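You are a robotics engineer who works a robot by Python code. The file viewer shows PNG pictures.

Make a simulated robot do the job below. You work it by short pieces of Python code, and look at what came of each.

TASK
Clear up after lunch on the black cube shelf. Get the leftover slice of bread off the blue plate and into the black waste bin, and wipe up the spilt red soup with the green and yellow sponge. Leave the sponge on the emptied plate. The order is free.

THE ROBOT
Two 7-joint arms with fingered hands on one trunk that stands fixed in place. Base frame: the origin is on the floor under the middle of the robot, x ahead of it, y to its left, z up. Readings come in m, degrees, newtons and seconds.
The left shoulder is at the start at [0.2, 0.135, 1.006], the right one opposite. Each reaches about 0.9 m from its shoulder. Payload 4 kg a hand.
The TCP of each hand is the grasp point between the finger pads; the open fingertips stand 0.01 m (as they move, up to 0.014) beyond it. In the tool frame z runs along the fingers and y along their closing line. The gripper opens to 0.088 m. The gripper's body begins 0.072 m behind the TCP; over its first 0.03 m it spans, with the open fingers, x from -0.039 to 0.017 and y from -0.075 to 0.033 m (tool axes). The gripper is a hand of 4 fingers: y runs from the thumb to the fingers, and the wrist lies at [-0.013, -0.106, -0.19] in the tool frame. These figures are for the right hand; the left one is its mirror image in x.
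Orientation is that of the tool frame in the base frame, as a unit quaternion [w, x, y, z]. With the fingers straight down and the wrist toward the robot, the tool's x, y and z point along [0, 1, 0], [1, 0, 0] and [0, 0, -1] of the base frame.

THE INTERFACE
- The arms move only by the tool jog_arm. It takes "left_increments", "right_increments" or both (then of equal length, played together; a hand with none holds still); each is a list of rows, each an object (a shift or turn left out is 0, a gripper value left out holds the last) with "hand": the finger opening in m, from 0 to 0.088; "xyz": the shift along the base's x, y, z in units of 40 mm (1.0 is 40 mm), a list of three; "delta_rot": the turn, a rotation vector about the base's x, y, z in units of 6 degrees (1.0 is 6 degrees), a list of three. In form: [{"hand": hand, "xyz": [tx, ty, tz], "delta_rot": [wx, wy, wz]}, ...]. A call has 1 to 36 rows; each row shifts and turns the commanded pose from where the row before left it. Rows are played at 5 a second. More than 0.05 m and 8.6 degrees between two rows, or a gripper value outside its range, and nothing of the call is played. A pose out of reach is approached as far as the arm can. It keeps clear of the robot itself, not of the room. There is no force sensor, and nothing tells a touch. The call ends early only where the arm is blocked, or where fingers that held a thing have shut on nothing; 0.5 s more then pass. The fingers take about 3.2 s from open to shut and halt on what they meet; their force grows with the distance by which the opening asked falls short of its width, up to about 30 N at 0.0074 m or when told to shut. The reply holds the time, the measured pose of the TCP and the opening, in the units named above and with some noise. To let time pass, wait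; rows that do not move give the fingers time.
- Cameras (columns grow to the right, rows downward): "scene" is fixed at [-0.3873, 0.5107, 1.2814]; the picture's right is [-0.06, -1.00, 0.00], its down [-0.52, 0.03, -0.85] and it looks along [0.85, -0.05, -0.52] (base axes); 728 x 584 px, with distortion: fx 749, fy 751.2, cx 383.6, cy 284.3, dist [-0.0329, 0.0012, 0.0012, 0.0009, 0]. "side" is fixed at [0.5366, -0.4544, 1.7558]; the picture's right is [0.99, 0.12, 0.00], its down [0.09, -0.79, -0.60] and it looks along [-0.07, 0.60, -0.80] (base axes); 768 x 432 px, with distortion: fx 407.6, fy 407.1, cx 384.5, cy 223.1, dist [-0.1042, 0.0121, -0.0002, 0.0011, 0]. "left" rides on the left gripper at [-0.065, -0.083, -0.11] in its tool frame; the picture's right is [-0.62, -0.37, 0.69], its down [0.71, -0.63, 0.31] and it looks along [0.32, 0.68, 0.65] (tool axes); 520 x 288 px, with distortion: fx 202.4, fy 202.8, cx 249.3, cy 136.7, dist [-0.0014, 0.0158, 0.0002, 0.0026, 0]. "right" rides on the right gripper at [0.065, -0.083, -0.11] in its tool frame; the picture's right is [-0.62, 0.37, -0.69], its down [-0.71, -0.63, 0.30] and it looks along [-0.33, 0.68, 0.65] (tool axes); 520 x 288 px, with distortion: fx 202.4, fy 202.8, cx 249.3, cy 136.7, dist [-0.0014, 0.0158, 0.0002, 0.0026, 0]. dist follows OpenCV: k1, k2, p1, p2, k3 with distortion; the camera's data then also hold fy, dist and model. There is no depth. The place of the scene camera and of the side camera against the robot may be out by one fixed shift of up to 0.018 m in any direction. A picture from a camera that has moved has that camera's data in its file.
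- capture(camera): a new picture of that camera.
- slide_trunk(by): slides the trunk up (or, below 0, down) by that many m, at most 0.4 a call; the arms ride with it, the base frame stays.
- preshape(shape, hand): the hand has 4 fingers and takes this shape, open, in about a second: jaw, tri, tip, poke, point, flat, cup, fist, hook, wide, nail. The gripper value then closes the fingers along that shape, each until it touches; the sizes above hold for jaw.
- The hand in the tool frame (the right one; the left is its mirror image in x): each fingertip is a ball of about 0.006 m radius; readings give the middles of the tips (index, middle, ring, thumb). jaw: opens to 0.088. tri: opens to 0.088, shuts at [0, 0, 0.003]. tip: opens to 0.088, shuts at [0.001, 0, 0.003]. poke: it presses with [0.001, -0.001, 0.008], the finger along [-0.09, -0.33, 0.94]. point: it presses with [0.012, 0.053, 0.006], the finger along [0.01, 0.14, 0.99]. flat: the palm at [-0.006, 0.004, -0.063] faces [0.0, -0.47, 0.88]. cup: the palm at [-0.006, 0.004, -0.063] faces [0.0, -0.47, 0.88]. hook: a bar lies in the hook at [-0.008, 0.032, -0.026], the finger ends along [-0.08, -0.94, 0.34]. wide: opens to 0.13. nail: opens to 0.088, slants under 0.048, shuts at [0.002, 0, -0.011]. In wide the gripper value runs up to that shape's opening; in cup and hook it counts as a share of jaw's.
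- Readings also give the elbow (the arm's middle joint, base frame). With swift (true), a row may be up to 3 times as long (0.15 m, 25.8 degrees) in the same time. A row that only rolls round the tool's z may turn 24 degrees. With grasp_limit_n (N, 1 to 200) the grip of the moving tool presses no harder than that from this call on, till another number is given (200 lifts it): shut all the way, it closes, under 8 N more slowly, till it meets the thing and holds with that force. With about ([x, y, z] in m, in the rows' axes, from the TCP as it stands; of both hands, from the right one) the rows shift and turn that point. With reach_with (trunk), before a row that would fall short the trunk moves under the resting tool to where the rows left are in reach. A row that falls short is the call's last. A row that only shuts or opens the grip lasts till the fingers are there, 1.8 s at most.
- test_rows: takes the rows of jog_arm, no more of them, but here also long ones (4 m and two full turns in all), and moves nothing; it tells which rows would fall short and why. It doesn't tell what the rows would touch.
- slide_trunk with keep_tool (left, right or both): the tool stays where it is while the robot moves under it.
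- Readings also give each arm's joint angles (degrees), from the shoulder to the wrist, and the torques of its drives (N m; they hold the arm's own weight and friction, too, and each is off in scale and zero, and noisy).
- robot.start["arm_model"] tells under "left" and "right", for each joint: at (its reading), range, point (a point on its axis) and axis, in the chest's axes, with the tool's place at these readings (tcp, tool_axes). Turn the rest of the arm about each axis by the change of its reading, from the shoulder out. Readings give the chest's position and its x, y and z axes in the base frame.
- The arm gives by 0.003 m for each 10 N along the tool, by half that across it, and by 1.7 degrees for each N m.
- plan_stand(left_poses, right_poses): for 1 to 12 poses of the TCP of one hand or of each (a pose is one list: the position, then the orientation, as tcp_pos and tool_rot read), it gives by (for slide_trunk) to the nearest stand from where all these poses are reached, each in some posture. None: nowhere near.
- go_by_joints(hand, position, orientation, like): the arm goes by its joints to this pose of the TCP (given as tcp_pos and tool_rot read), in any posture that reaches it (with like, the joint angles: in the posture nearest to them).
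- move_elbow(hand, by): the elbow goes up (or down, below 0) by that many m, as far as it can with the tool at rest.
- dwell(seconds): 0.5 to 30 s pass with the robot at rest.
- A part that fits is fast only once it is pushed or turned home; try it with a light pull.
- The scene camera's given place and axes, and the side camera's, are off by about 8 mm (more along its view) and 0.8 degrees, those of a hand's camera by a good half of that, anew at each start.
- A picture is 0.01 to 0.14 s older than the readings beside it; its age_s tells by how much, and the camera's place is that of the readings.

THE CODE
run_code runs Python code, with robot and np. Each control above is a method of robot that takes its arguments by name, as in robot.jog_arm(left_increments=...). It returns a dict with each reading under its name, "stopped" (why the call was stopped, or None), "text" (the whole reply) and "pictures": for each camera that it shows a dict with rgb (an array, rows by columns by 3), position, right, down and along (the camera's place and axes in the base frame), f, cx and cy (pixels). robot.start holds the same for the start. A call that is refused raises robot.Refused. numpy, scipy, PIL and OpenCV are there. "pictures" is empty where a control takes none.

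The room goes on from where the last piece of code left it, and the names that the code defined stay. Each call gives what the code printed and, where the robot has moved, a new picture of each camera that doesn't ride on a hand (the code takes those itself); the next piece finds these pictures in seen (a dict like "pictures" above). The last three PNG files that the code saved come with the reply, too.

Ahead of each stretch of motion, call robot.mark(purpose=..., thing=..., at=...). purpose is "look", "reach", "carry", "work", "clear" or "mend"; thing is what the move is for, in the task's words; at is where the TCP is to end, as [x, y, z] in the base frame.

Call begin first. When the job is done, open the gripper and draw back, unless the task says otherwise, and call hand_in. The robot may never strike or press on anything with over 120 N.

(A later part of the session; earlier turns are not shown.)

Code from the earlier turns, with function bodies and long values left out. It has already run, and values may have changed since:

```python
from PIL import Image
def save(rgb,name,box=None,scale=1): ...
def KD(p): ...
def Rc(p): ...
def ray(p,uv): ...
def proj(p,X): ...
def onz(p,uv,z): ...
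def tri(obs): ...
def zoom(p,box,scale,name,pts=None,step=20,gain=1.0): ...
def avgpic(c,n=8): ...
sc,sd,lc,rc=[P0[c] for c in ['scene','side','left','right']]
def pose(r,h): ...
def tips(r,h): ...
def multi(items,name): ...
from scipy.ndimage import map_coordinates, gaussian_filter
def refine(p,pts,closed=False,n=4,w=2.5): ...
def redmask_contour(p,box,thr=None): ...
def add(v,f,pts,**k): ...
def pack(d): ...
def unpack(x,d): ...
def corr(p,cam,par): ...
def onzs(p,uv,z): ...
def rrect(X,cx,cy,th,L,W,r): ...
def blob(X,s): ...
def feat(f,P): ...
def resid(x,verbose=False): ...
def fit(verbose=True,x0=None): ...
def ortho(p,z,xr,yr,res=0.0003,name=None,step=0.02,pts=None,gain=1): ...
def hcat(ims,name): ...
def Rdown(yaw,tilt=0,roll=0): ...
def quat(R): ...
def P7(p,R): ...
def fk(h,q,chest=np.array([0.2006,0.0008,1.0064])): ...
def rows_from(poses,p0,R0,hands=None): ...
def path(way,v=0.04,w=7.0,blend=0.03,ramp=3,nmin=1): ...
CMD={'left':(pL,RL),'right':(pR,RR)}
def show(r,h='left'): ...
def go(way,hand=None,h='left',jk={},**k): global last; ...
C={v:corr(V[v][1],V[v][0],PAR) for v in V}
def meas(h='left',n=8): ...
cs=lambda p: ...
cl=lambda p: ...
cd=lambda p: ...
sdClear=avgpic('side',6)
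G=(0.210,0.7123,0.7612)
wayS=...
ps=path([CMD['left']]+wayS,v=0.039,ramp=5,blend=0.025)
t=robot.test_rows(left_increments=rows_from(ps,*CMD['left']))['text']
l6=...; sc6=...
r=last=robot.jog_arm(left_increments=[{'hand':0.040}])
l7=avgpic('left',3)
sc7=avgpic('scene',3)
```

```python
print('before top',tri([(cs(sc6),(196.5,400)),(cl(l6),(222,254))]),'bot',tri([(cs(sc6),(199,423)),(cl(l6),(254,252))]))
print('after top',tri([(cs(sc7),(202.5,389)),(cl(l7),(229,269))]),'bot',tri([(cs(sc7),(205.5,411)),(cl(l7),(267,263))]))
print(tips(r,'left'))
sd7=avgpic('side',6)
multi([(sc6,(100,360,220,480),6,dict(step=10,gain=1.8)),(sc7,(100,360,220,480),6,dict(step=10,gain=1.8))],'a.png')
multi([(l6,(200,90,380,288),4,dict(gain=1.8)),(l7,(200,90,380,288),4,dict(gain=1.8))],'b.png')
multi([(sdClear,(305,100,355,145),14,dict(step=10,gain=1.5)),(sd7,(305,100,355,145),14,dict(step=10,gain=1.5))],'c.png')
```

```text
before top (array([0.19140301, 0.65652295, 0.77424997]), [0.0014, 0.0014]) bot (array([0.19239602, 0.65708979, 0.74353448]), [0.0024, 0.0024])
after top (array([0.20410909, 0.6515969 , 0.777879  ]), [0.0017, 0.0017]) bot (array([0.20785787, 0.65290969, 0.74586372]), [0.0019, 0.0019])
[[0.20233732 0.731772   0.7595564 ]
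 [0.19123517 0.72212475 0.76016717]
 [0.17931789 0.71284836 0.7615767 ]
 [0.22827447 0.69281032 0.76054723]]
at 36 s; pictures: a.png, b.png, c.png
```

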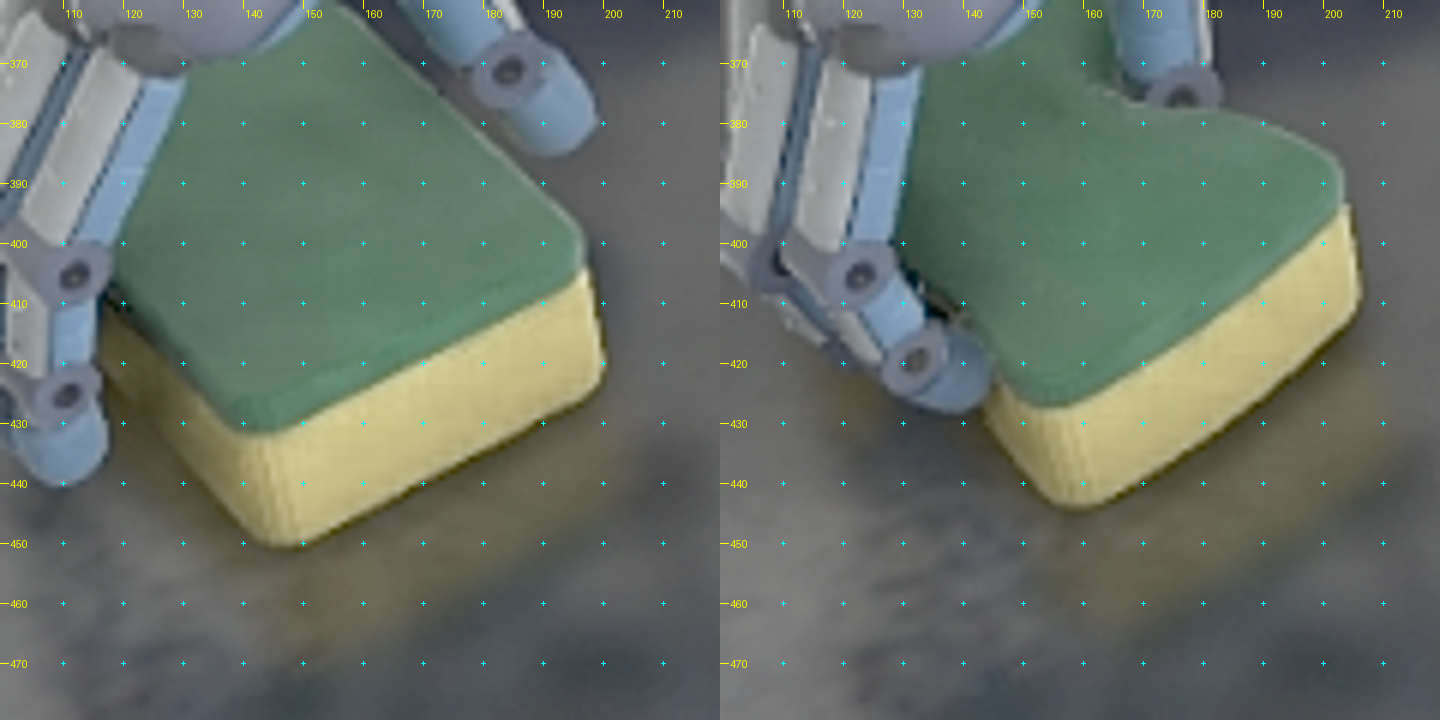

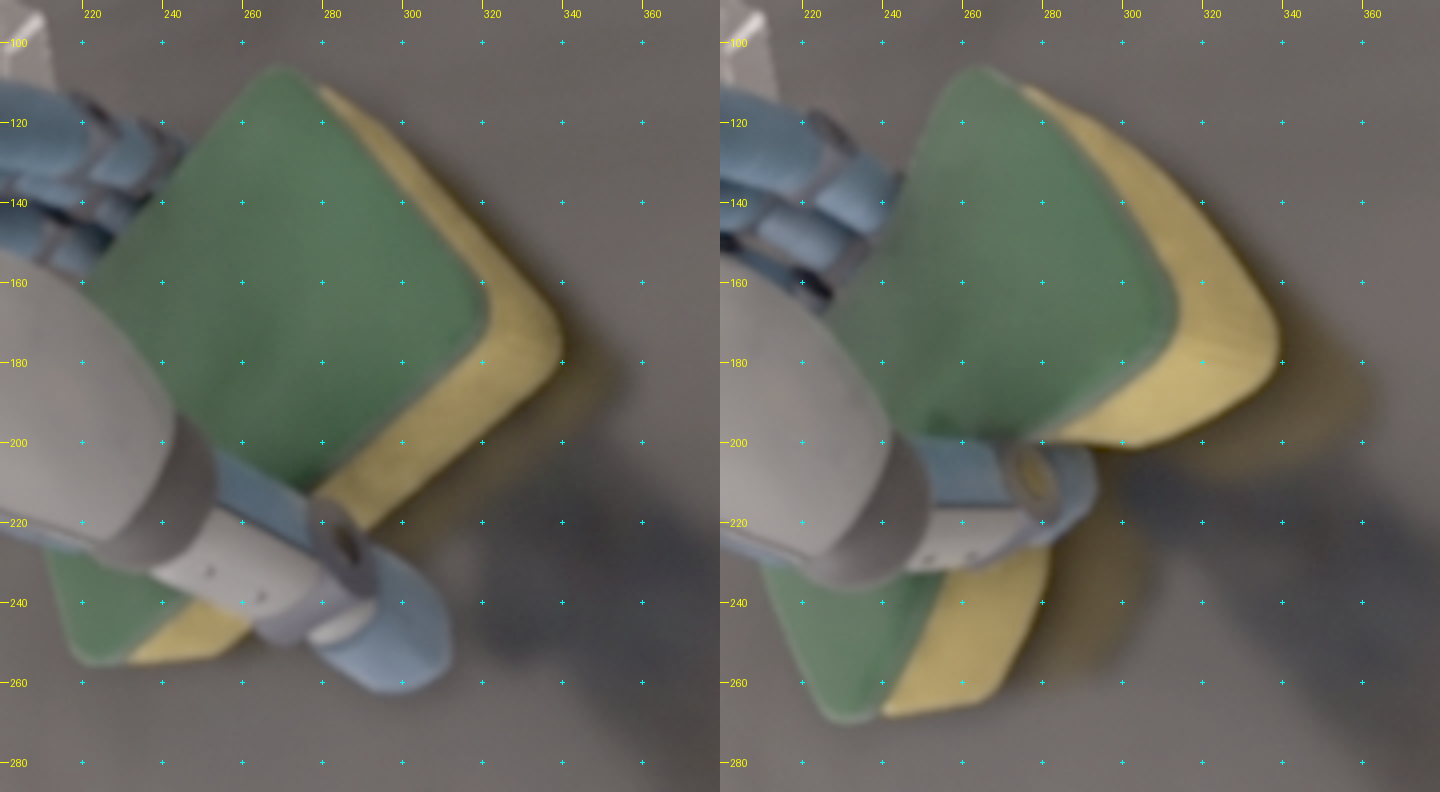

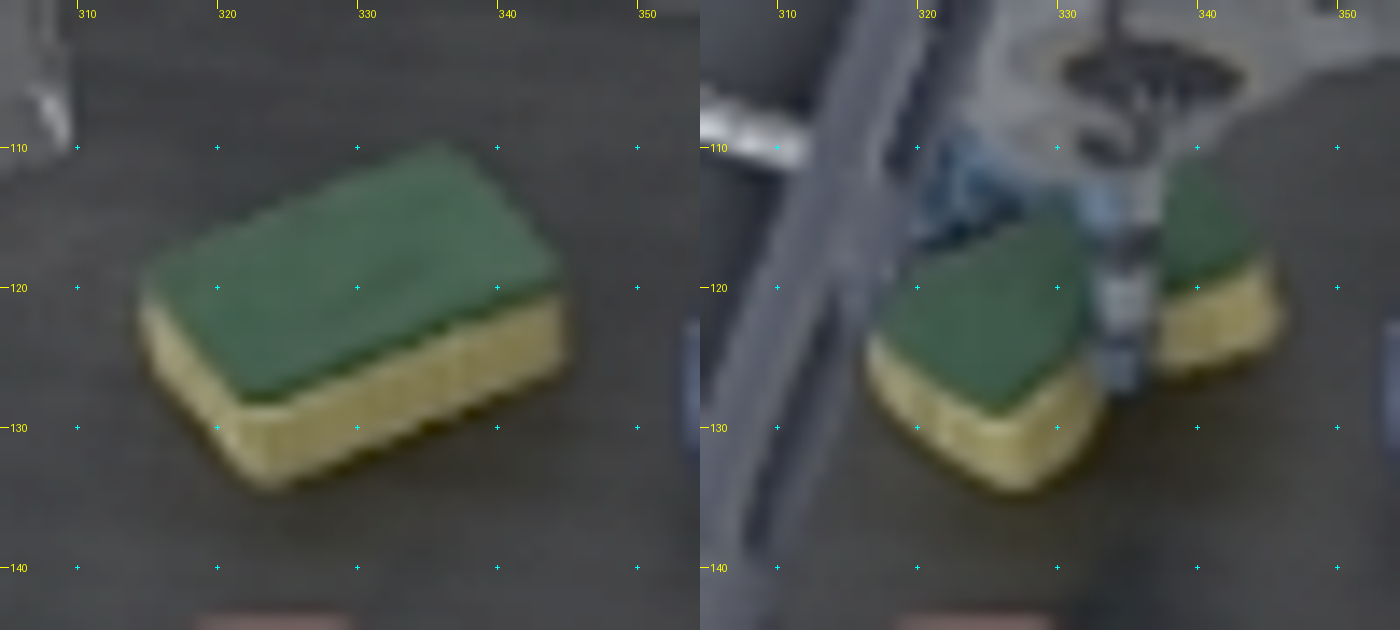

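```python
ZW=0.7563
p0,R0=CMD['left']
psA=path([CMD['left'],((0.212,0.705,0.777),Rdown(123)),((0.218,0.662,0.775),Rdown(94)),((0.219,0.648,ZW),Rdown(90))],v=0.016,w=7.5,ramp=2,blend=0.006)
psB=path([psA[-1],((0.219,0.548,ZW),Rdown(90))],v=0.010,ramp=2)
rowsA=rows_from(psA,p0,R0);rowsB=rows_from(psB,*psA[-1]);print(len(rowsA),len(rowsB))
t=robot.test_rows(left_increments=rowsA+rowsB)['text'];print(t)
if t.startswith('every row'):
    robot.mark(purpose='work',thing='spilt red soup',at=[0.219,0.548,ZW])
    r=last=robot.jog_arm(left_increments=rowsA+rowsB);show(r)
    CMD['left']=psB[-1] if r['stopped'] is None else pose(r,'left')
    l8=avgpic('left',3);sc8=avgpic('scene',3);sd8=avgpic('side',4)
    multi([(l8,(160,40,440,288),2.8,dict(gain=1.5)),(sc8,(180,300,390,480),3.8,dict(step=10,gain=1.5))],'a.png')
```

```text
8 11
every row is in reach
left fingertips at the last pose, as now bent (base frame): [[0.224, 0.568, 0.754], [0.21, 0.569, 0.754], [0.195, 0.568, 0.756], [0.22, 0.522, 0.755]]
t 40.4 stopped None | pos [0.2202 0.5464 0.7583] yaw 89.8 z [ 0.004  0.002 -1.   ] w 0.0395
 q [107.8, 40.9, 20.7, 138.5, 15.7, -36.2, -22.3] elbow [0.1337, 0.3882, 1.2566] chest [0.2015, 0.0014, 1.0076]
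 tips [[-0.0048, 0.022, 0.0041], [0.0098, 0.0213, 0.0044], [0.0235, 0.0198, 0.0012], [0.001, -0.0341, 0.0021]] tau [-0.27, -11.9, 0.5, -1.11, -0.01, 0.1, -0.03]
at 40 s; pictures: scene, side, a.png
```

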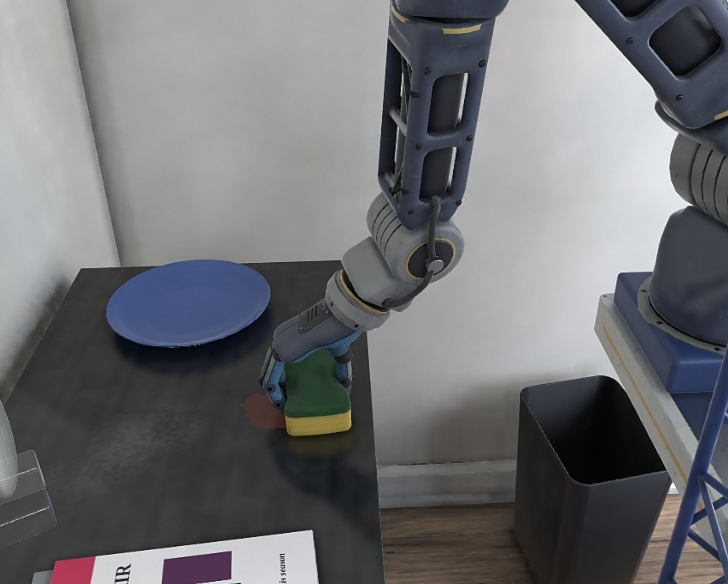

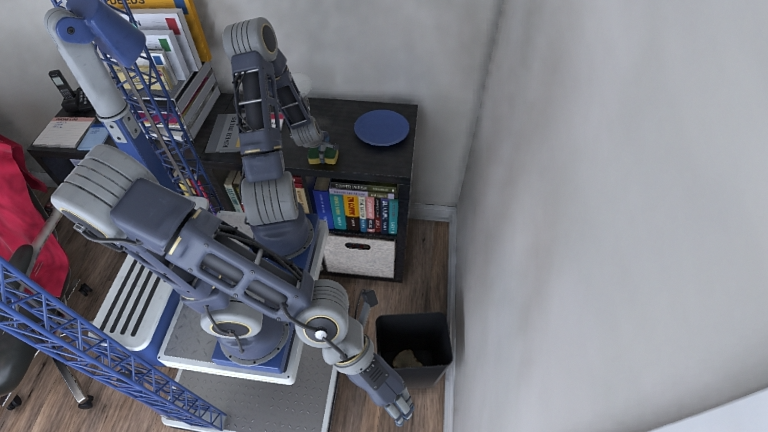

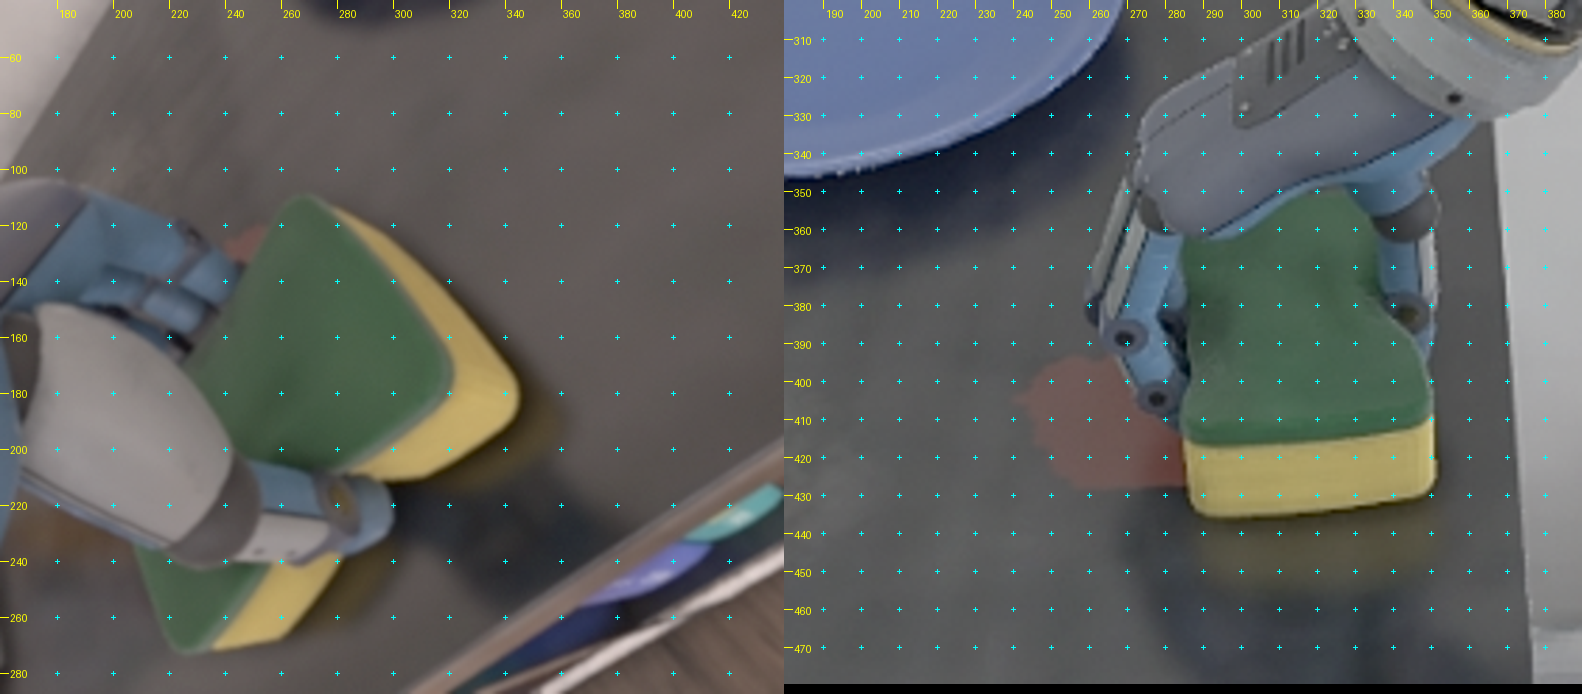

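```python
def strokes(pts,v=0.013,ramp=2):
    global last
    ps=[];cur=CMD['left']
    for q in pts:
        R=Rdown(q[3] if len(q)>3 else 90)
        s=path([cur,(np.array(q[:3]),R)],v=v,ramp=ramp);ps+=s;cur=s[-1]
    rows=rows_from(ps,*CMD['left']);print(len(rows),'rows')
    t=robot.test_rows(left_increments=rows)['text']
    if not t.startswith('every row'): print(t);return None
    robot.mark(purpose='work',thing='spilt red soup',at=[float(x) for x in pts[-1][:3]])
    last=robot.jog_arm(left_increments=rows);show(last)
    CMD['left']=ps[-1] if last['stopped'] is None else pose(last,'left')
    return last
def look():
    global l8,sc8,sd8
    l8=avgpic('left',5);sc8=avgpic('scene',6);sd8=avgpic('side',6)
    multi([(l8,(160,40,520,288),2.4,dict(gain=1.5)),(sc8,(180,300,390,480),3.6,dict(step=10,gain=1.5))],'a.png')
    hcat([ortho(p,0.7442,(0.12,0.32),(0.46,0.70),0.0004,gain=1.5) for p in[cs(sc8),cd(sd8),cl(l8)]],'b.png')
ZW=0.7555
strokes([(0.215,0.635,ZW),(0.214,0.535,ZW),(0.218,0.66,ZW)])
look()
```

```text
28 rows
t 46.4 stopped None | pos [0.2171 0.6599 0.7579] yaw 89.9 z [ 0.006 -0.002 -1.   ] w 0.0388
 q [99.6, 45.1, 12.3, 116.4, 19.0, -19.0, -23.8] elbow [0.163, 0.4111, 1.2322] chest [0.2, 0.0013, 1.005]
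 tips [[-0.0048, 0.022, 0.0041], [0.0097, 0.0202, 0.0043], [0.0231, 0.0189, 0.0006], [0.001, -0.0341, 0.0021]] tau [1.18, -14.98, 0.91, -3.71, -0.03, -0.6, -0.11]
at 46 s; pictures: scene, side, a.png, b.png
```

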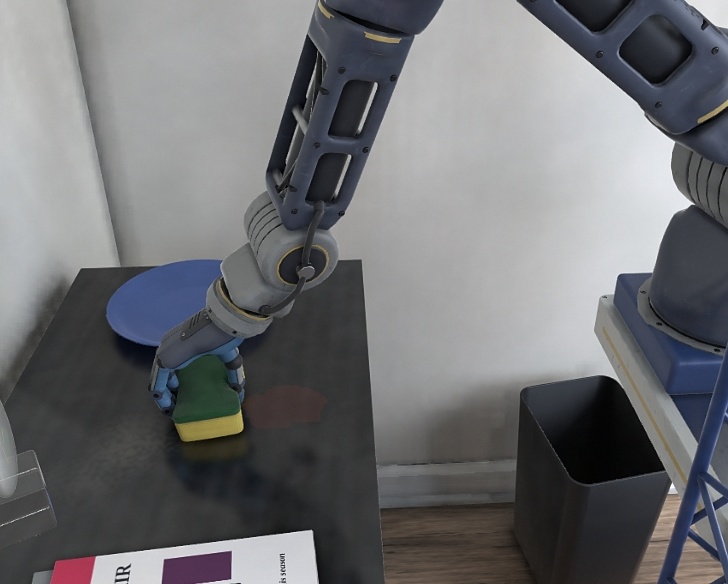

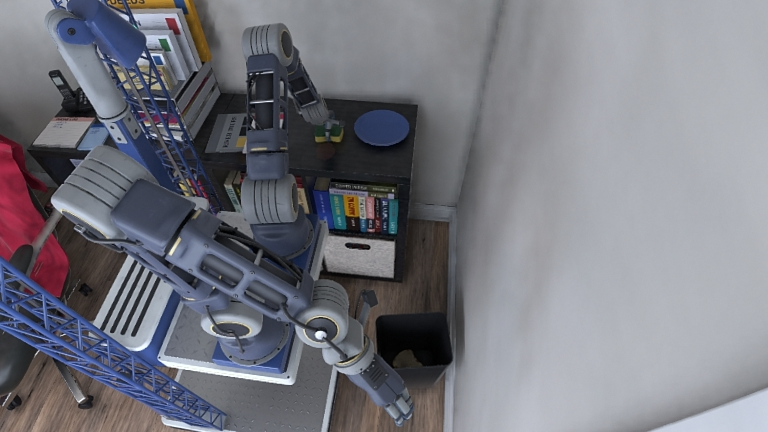

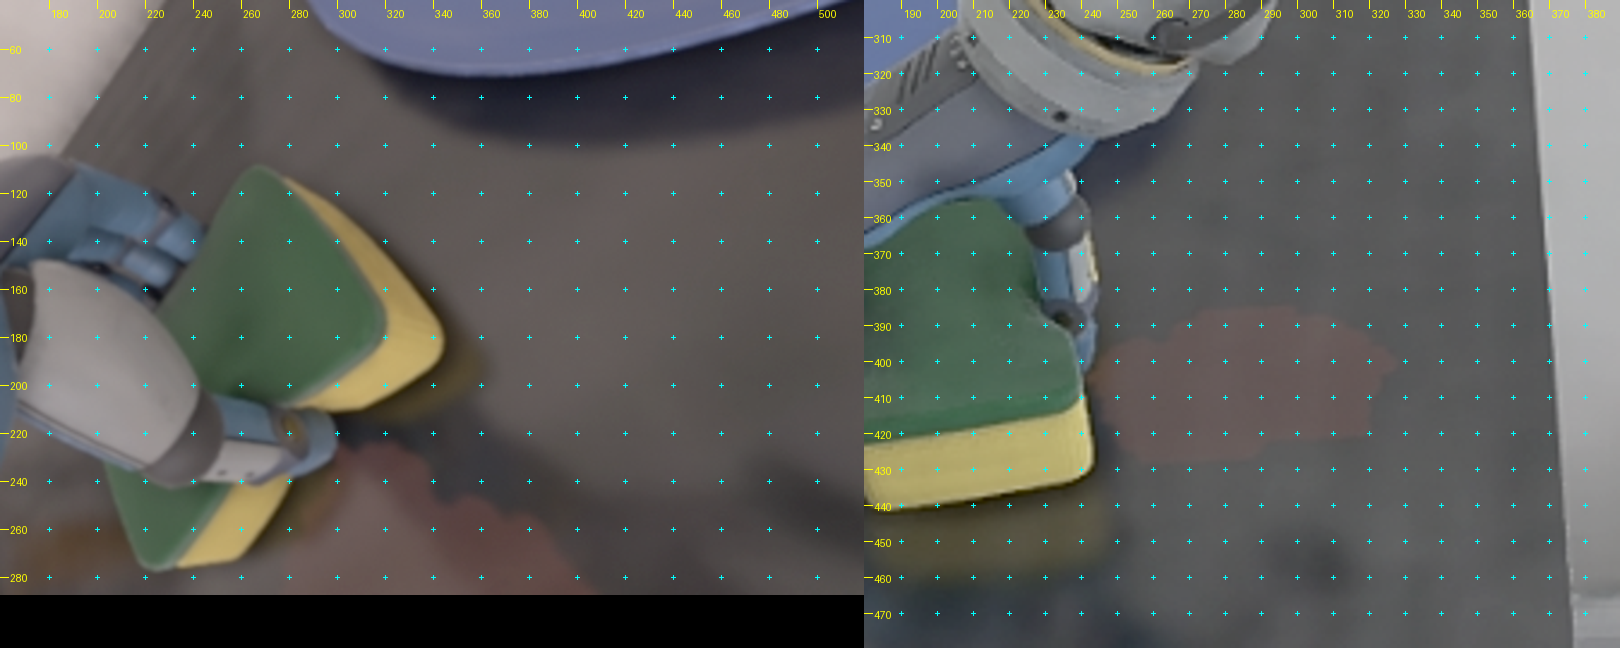

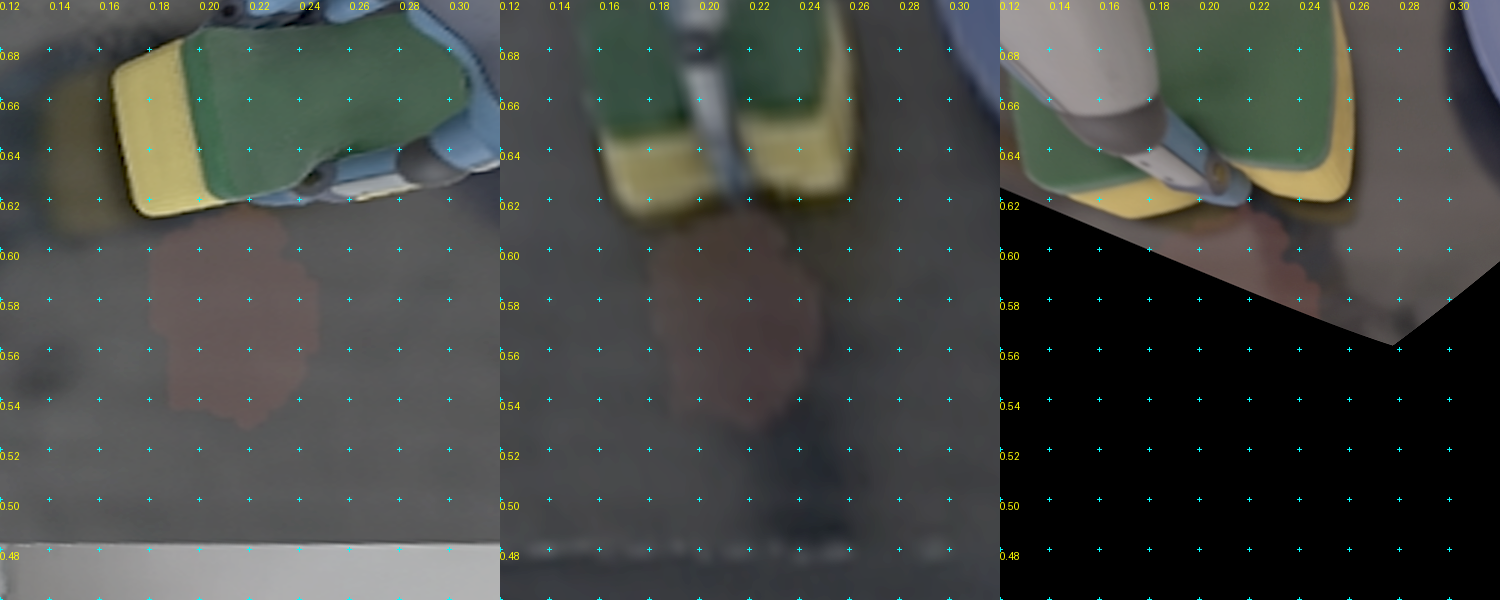

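```python
def redness(p):
    a=p['rgb'].astype(float);d=a[...,0]-a[...,1]
    bg=d[385:430,335:360].mean()
    return [round(d[v-3:v+4,u-3:u+4].mean()-bg,2) for u,v in[(256,408),(262,420),(285,392),(285,405),(285,416),(312,402)]]
print('start',redness(sc),'now',redness(sc8))
strokes([(0.218,0.532,ZW),(0.219,0.63,ZW),(0.217,0.532,ZW),(0.218,0.67,ZW)],v=0.016)
look();print(redness(sc8))
```

```text
start [np.float64(40.44), np.float64(44.38), np.float64(48.22), np.float64(53.77), np.float64(43.42), np.float64(51.38)] now [np.float64(10.64), np.float64(10.97), np.float64(11.41), np.float64(11.5), np.float64(11.15), np.float64(12.03)]
35 rows
t 53.8 stopped None | pos [0.2192 0.6689 0.7571] yaw 89.9 z [ 0.006 -0.    -1.   ] w 0.039
 q [98.8, 45.9, 11.8, 114.4, 19.8, -17.9, -24.4] elbow [0.1653, 0.4153, 1.2323] chest [0.2017, -0.0003, 1.0054]
 tips [[-0.0048, 0.022, 0.0041], [0.0097, 0.0202, 0.0043], [0.0231, 0.0189, 0.0006], [0.001, -0.0341, 0.0021]] tau [1.13, -15.79, 0.35, -3.77, -0.17, -0.51, -0.02]
[np.float64(3.8), np.float64(4.42), np.float64(4.86), np.float64(5.21), np.float64(4.99), np.float64(4.68)]
at 54 s; pictures: scene, side, a.png, b.png
```

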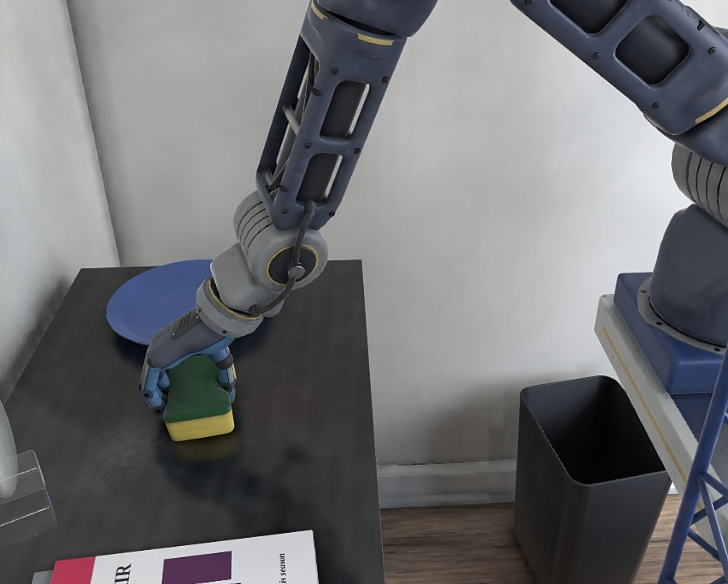

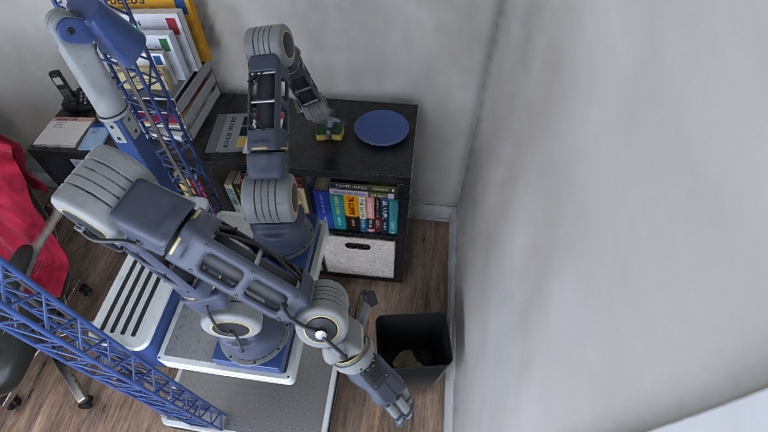

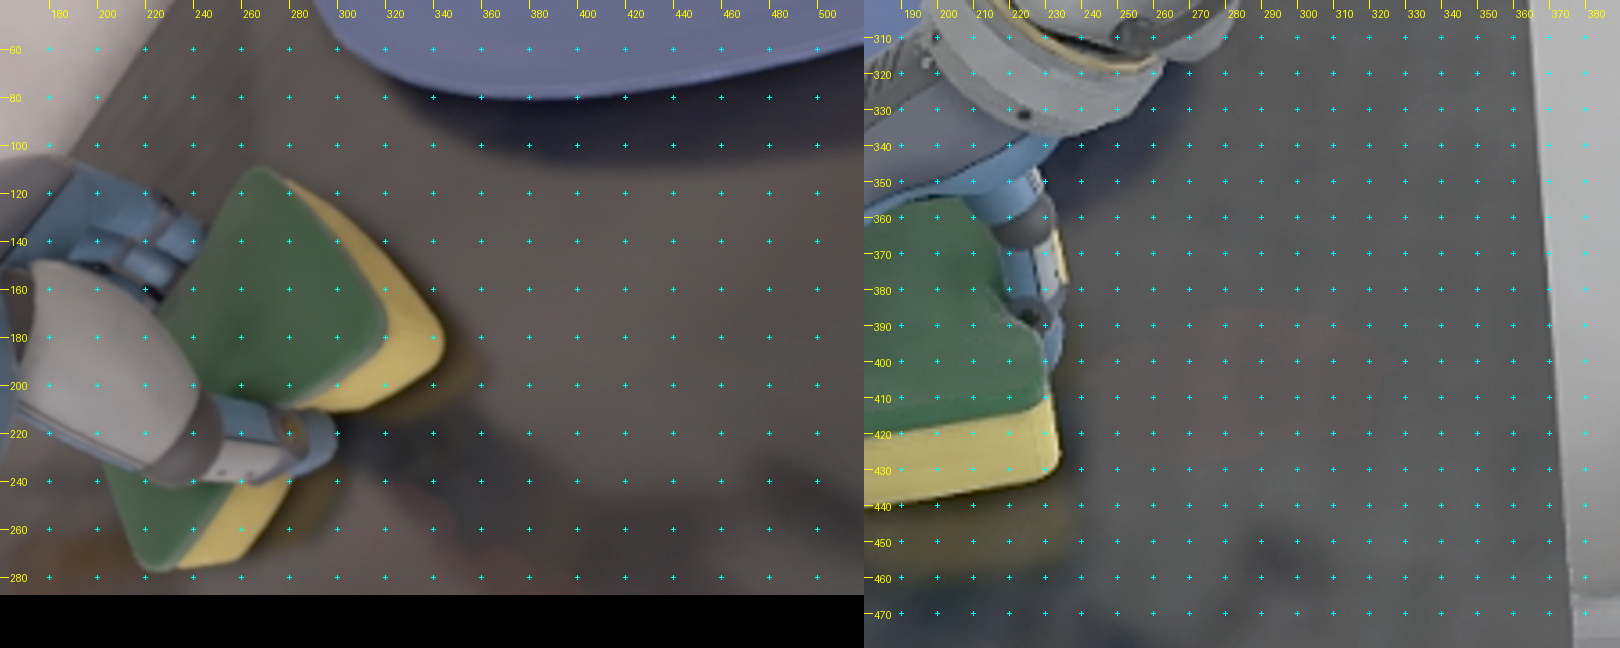

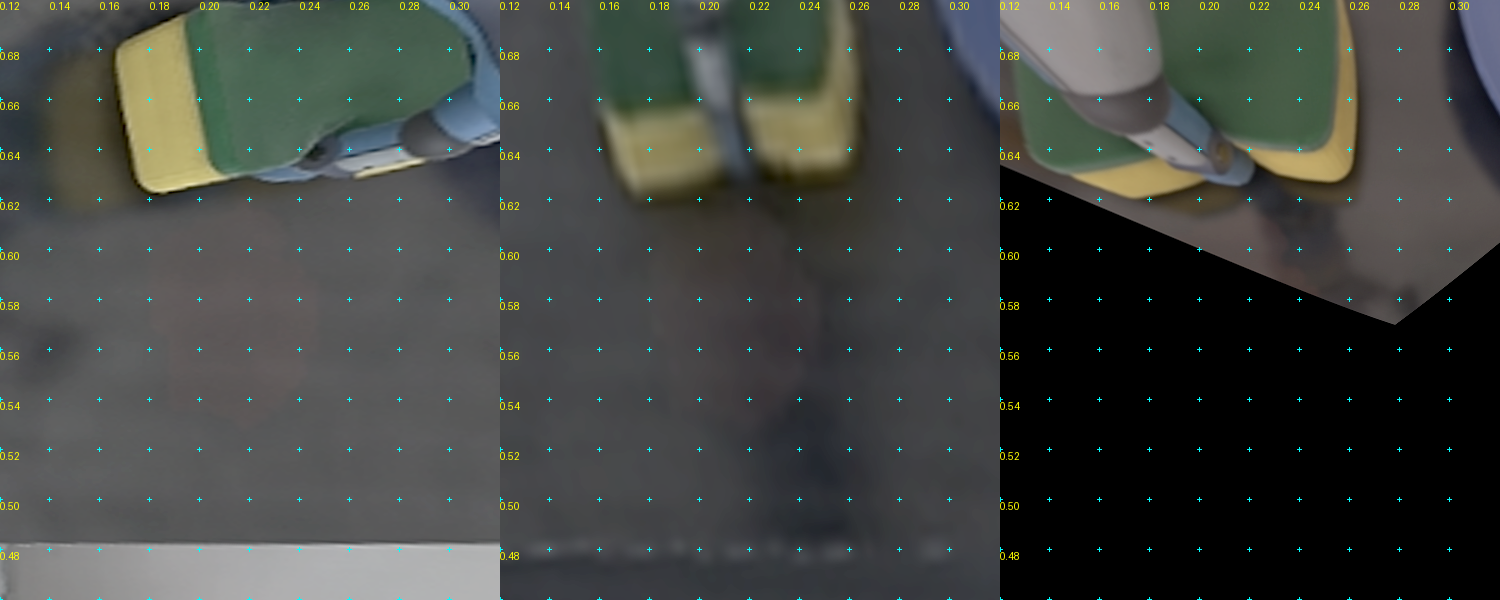

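```python
strokes([(0.218,0.532,ZW),(0.219,0.625,ZW),(0.217,0.532,ZW),(0.218,0.67,ZW)],v=0.016)
look();print(redness(sc8))
def redmap(p,box=(170,330,380,480),s=4):
    a=p['rgb'].astype(float);d=gaussian_filter(a[...,0]-a[...,1],1.2);d-=d[385:430,335:360].mean()
    return Image.fromarray((128+d*16).clip(0,255).astype(np.uint8)).crop(box).resize(((box[2]-box[0])*s,(box[3]-box[1])*s),Image.BICUBIC).convert('RGB')
redmap(sc8).save('c.png')
```

```text
34 rows
t 61.0 stopped None | pos [0.219  0.6689 0.7578] yaw 89.9 z [ 0.006 -0.    -1.   ] w 0.039
 q [98.8, 45.8, 11.8, 114.4, 20.0, -17.8, -24.5] elbow [0.1642, 0.4146, 1.232] chest [0.2017, -0.0002, 1.0054]
 tips [[-0.0047, 0.0208, 0.003], [0.0097, 0.0202, 0.0043], [0.0231, 0.0189, 0.0006], [0.001, -0.0341, 0.0021]] tau [0.14, -15.28, 0.19, -4.0, -0.14, -0.46, -0.06]
[np.float64(1.38), np.float64(2.05), np.float64(1.91), np.float64(2.18), np.float64(1.73), np.float64(1.32)]
at 61 s; pictures: scene, side, a.png, b.png, c.png
```

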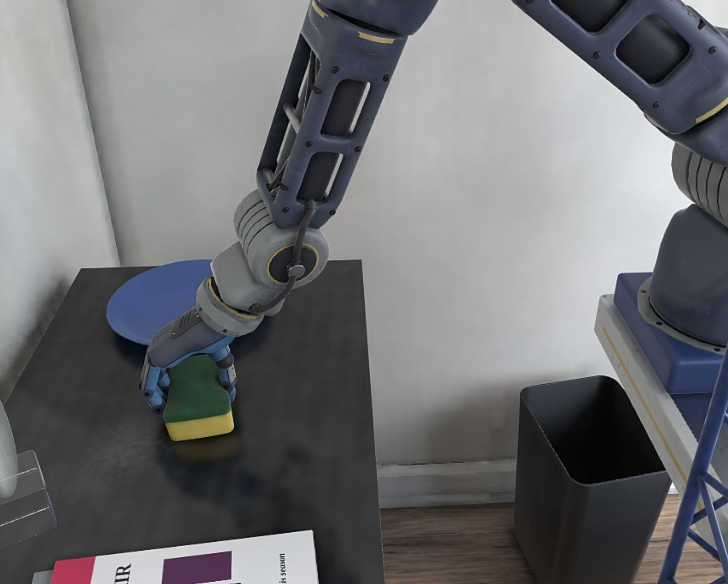

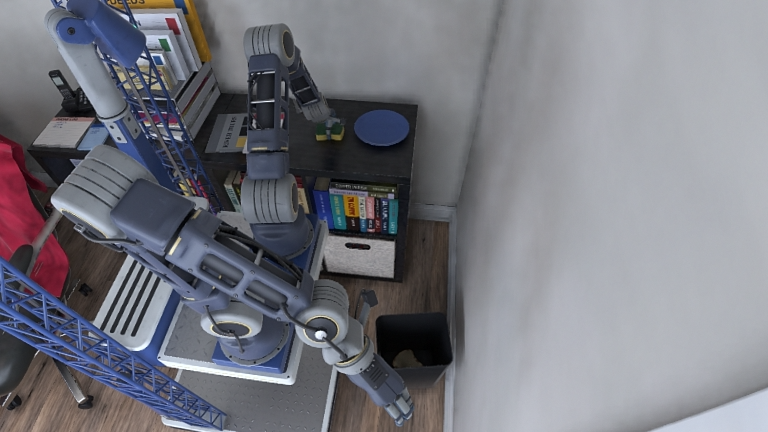

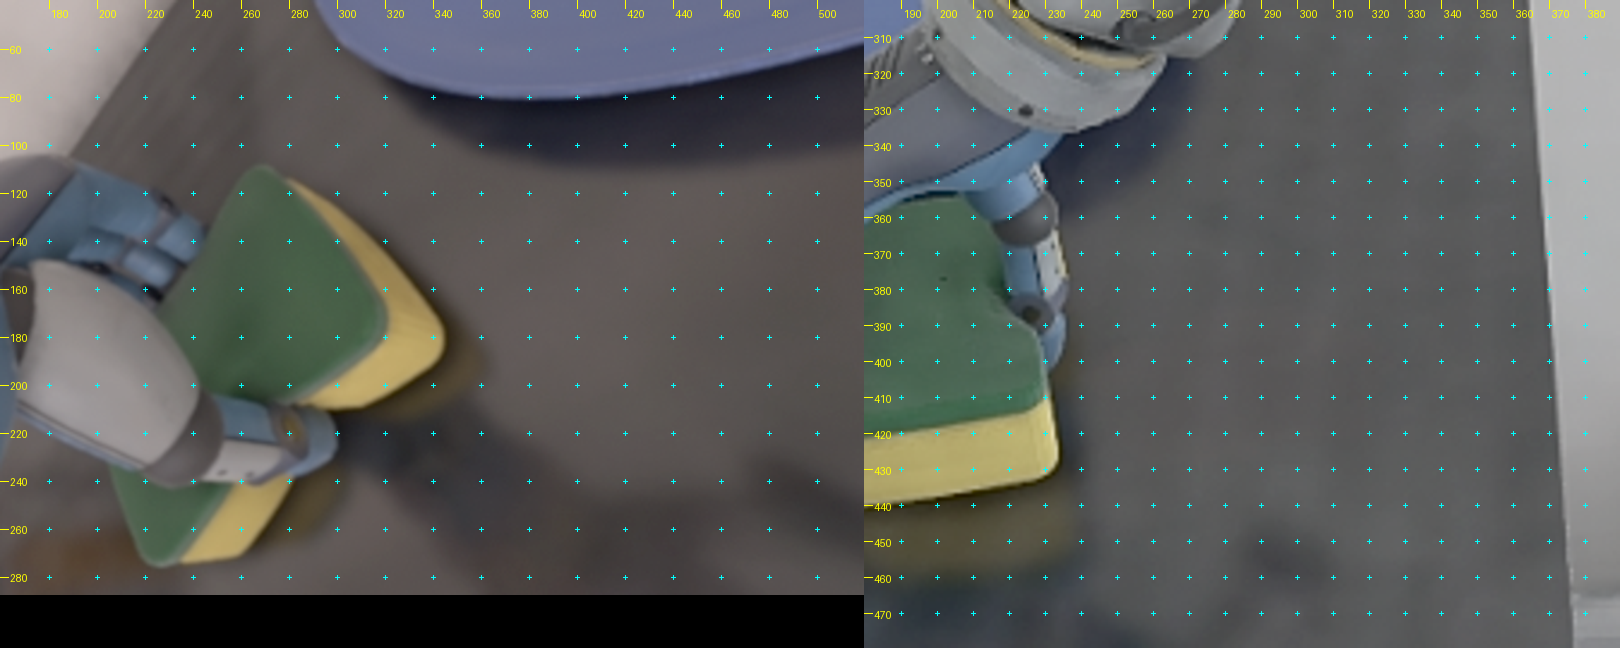

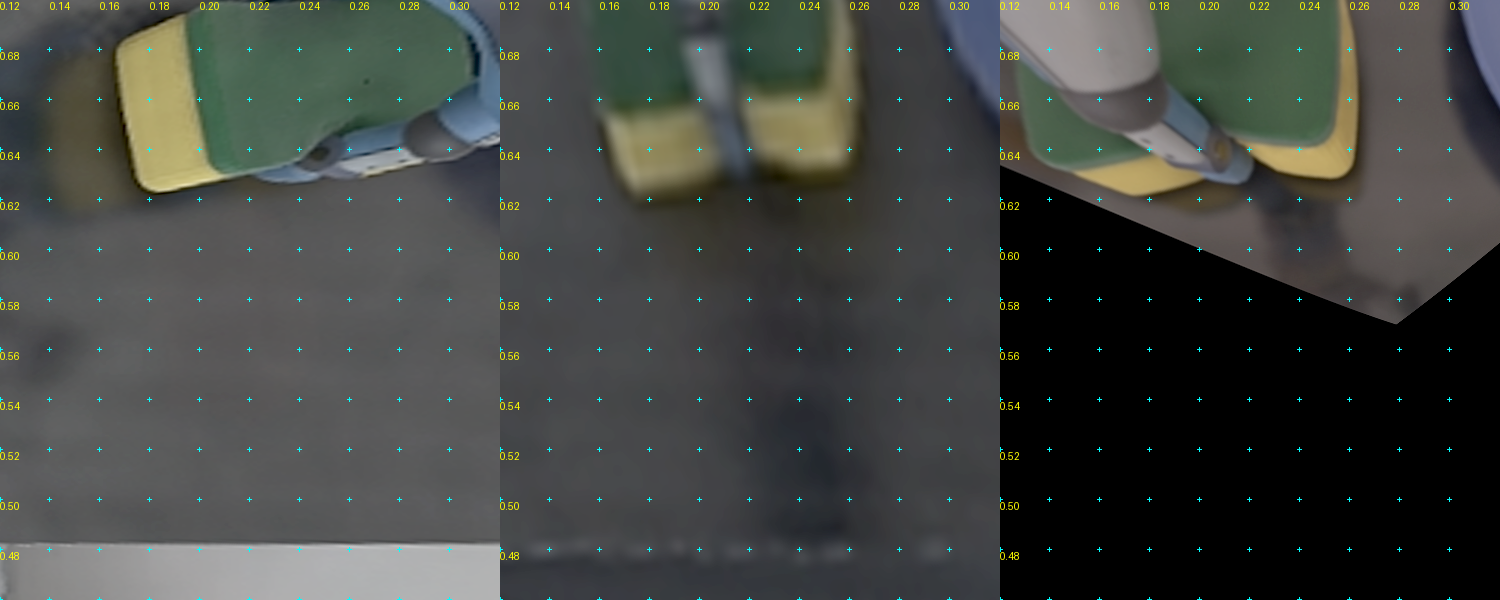

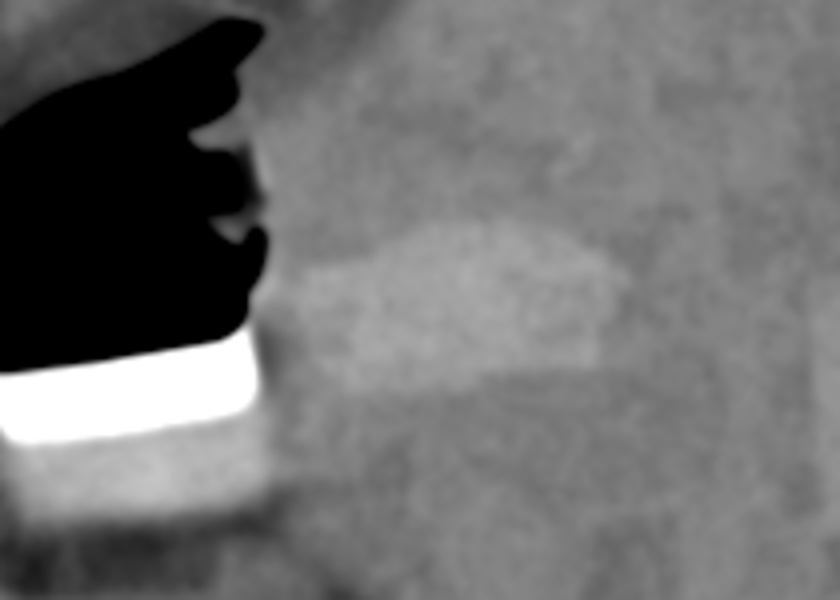

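```python
strokes([(0.218,0.532,ZW),(0.219,0.62,ZW),(0.217,0.532,ZW),(0.219,0.665,ZW)],v=0.016)
look();print(redness(sc8));redmap(sc8).save('c.png')
```

```text
34 rows
t 68.3 stopped None | pos [0.2191 0.6652 0.7564] yaw 89.9 z [ 0.006 -0.    -1.   ] w 0.0389
 q [99.4, 45.5, 12.4, 115.4, 20.2, -18.5, -24.9] elbow [0.1622, 0.4124, 1.2334] chest [0.2017, 0.0001, 1.0057]
 tips [[-0.0051, 0.0219, 0.0043], [0.0097, 0.0202, 0.0043], [0.0231, 0.0189, 0.0006], [0.001, -0.0341, 0.0021]] tau [1.41, -15.12, 0.39, -4.36, -0.19, -0.43, -0.14]
[np.float64(1.48), np.float64(1.95), np.float64(1.89), np.float64(2.18), np.float64(1.73), np.float64(1.22)]
at 68 s; pictures: scene, side, a.png, b.png, c.png
```

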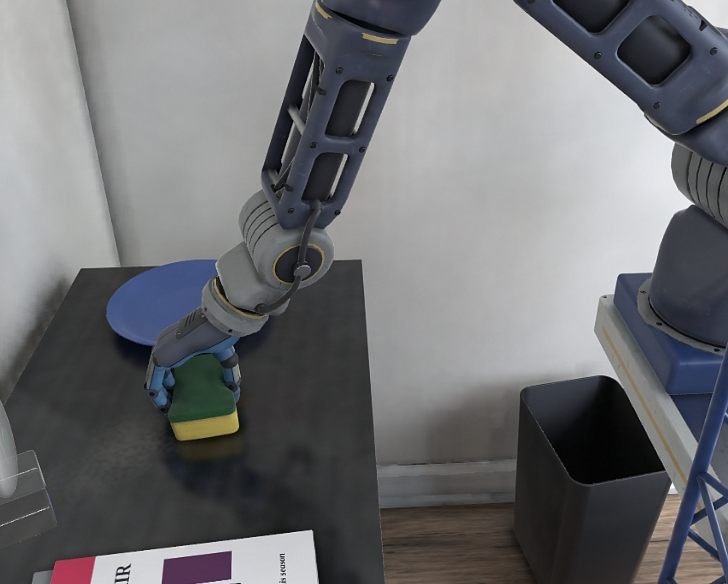

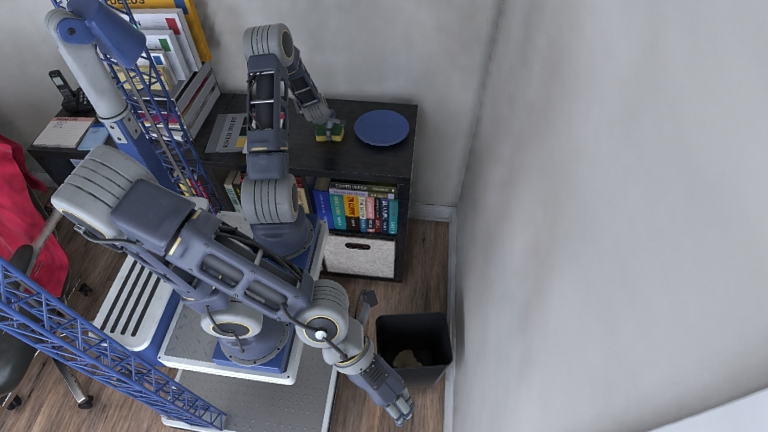

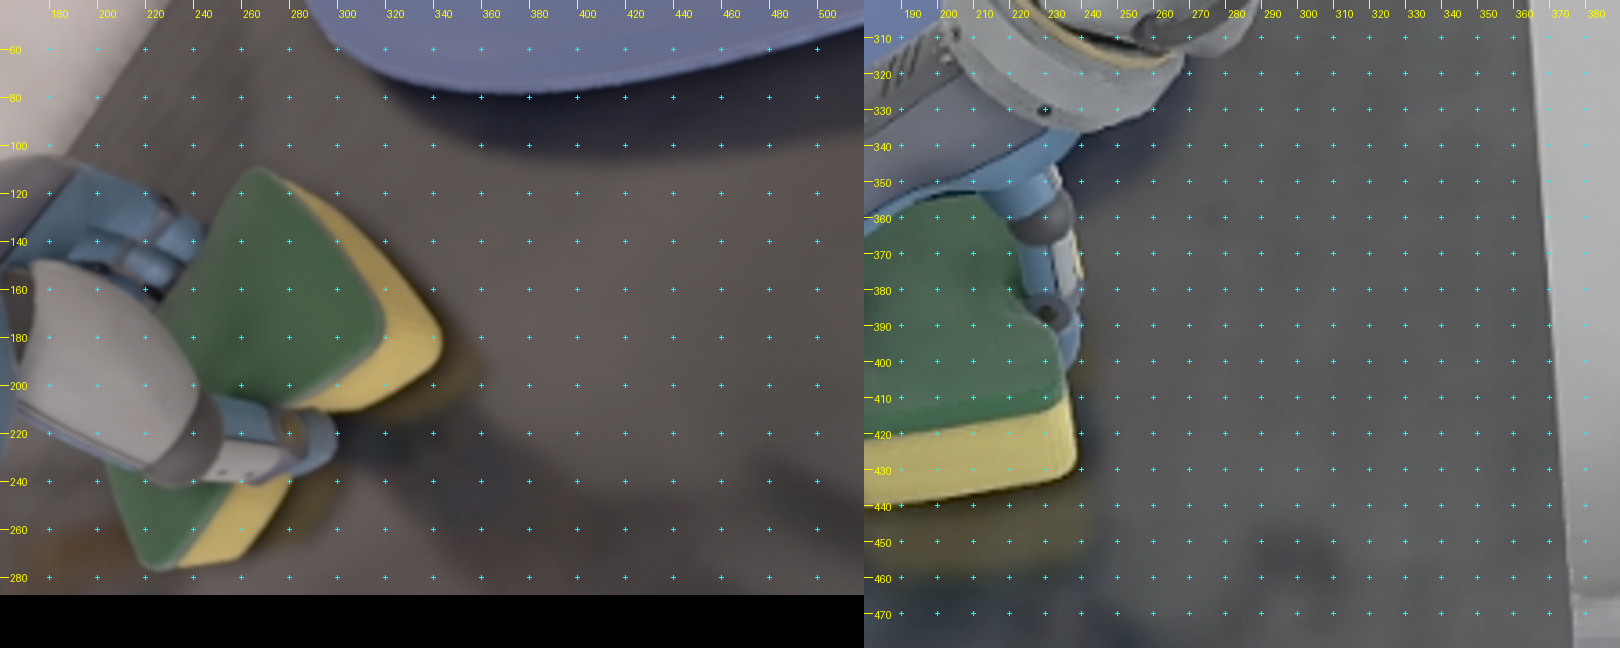

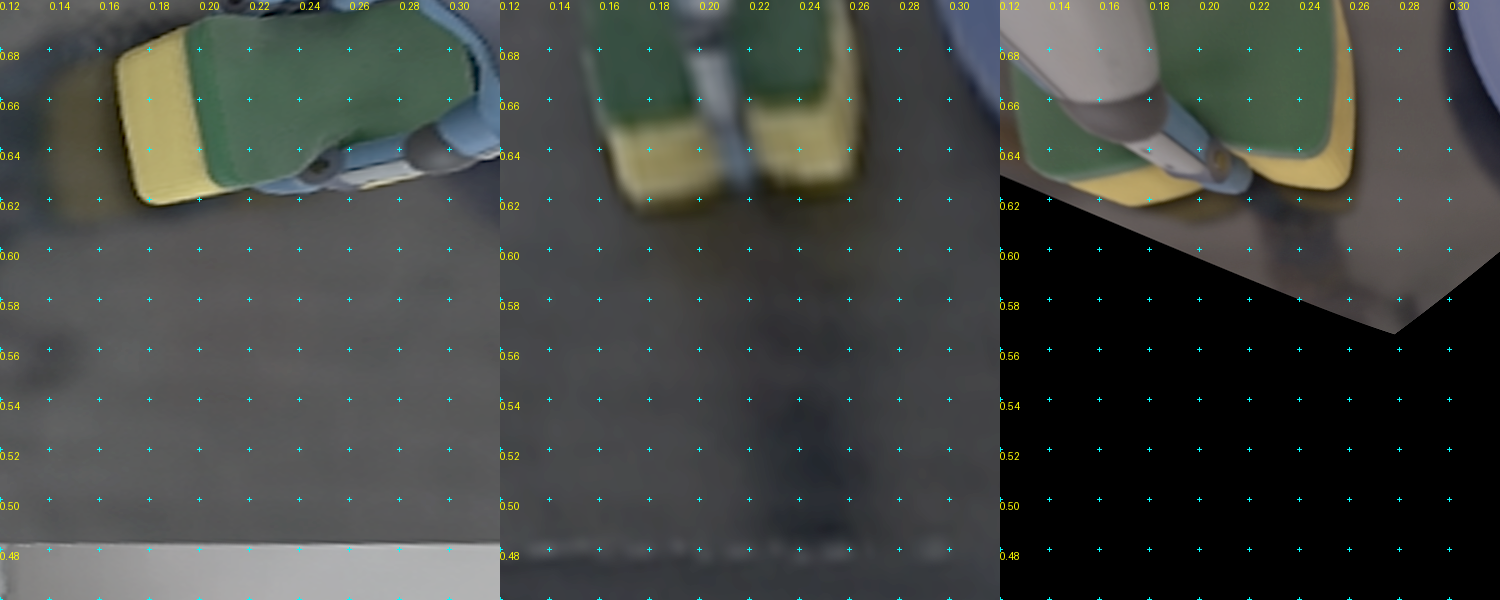

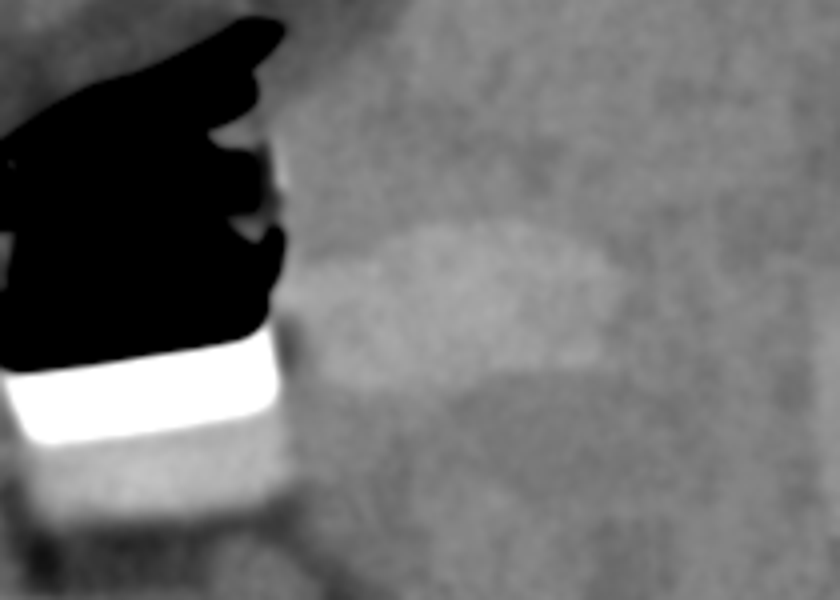

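```python
PL=(0.402,0.704,0.7655)
robot.mark(purpose='carry',thing='green and yellow sponge',at=list(PL))
r=go([((0.226,0.667,0.808),Rdown(90)),((0.395,0.703,0.808),Rdown(90)),(PL,Rdown(90))],v=0.026,ramp=3,blend=0.014)
l9=avgpic('left',3);sc9=avgpic('scene',6)
multi([(l9,(140,20,480,288),2.4),(sc9,(90,190,290,360),3.8,dict(step=10))],'a.png')
redmap(sc9,(100,340,380,480)).save('c.png');print(redness(sc9))
```

```text
13 rows
t 71.5 stopped None | pos [0.402  0.7034 0.7673] yaw 90.0 z [-0.002  0.    -1.   ] w 0.0389
 q [54.5, 51.4, -18.6, 98.5, 46.3, -2.8, -19.0] elbow [0.3686, 0.3862, 1.2018] chest [0.202, 0.0002, 1.0057]
 tips [[-0.0051, 0.0219, 0.0043], [0.0097, 0.0202, 0.0043], [0.0231, 0.0189, 0.0006], [0.001, -0.0341, 0.0021]] tau [0.65, -17.85, -2.65, -4.59, -0.02, -0.49, -0.15]
[np.float64(1.05), np.float64(2.77), np.float64(1.81), np.float64(2.32), np.float64(1.68), np.float64(1.01)]
at 72 s; pictures: scene, side, a.png, c.png
```

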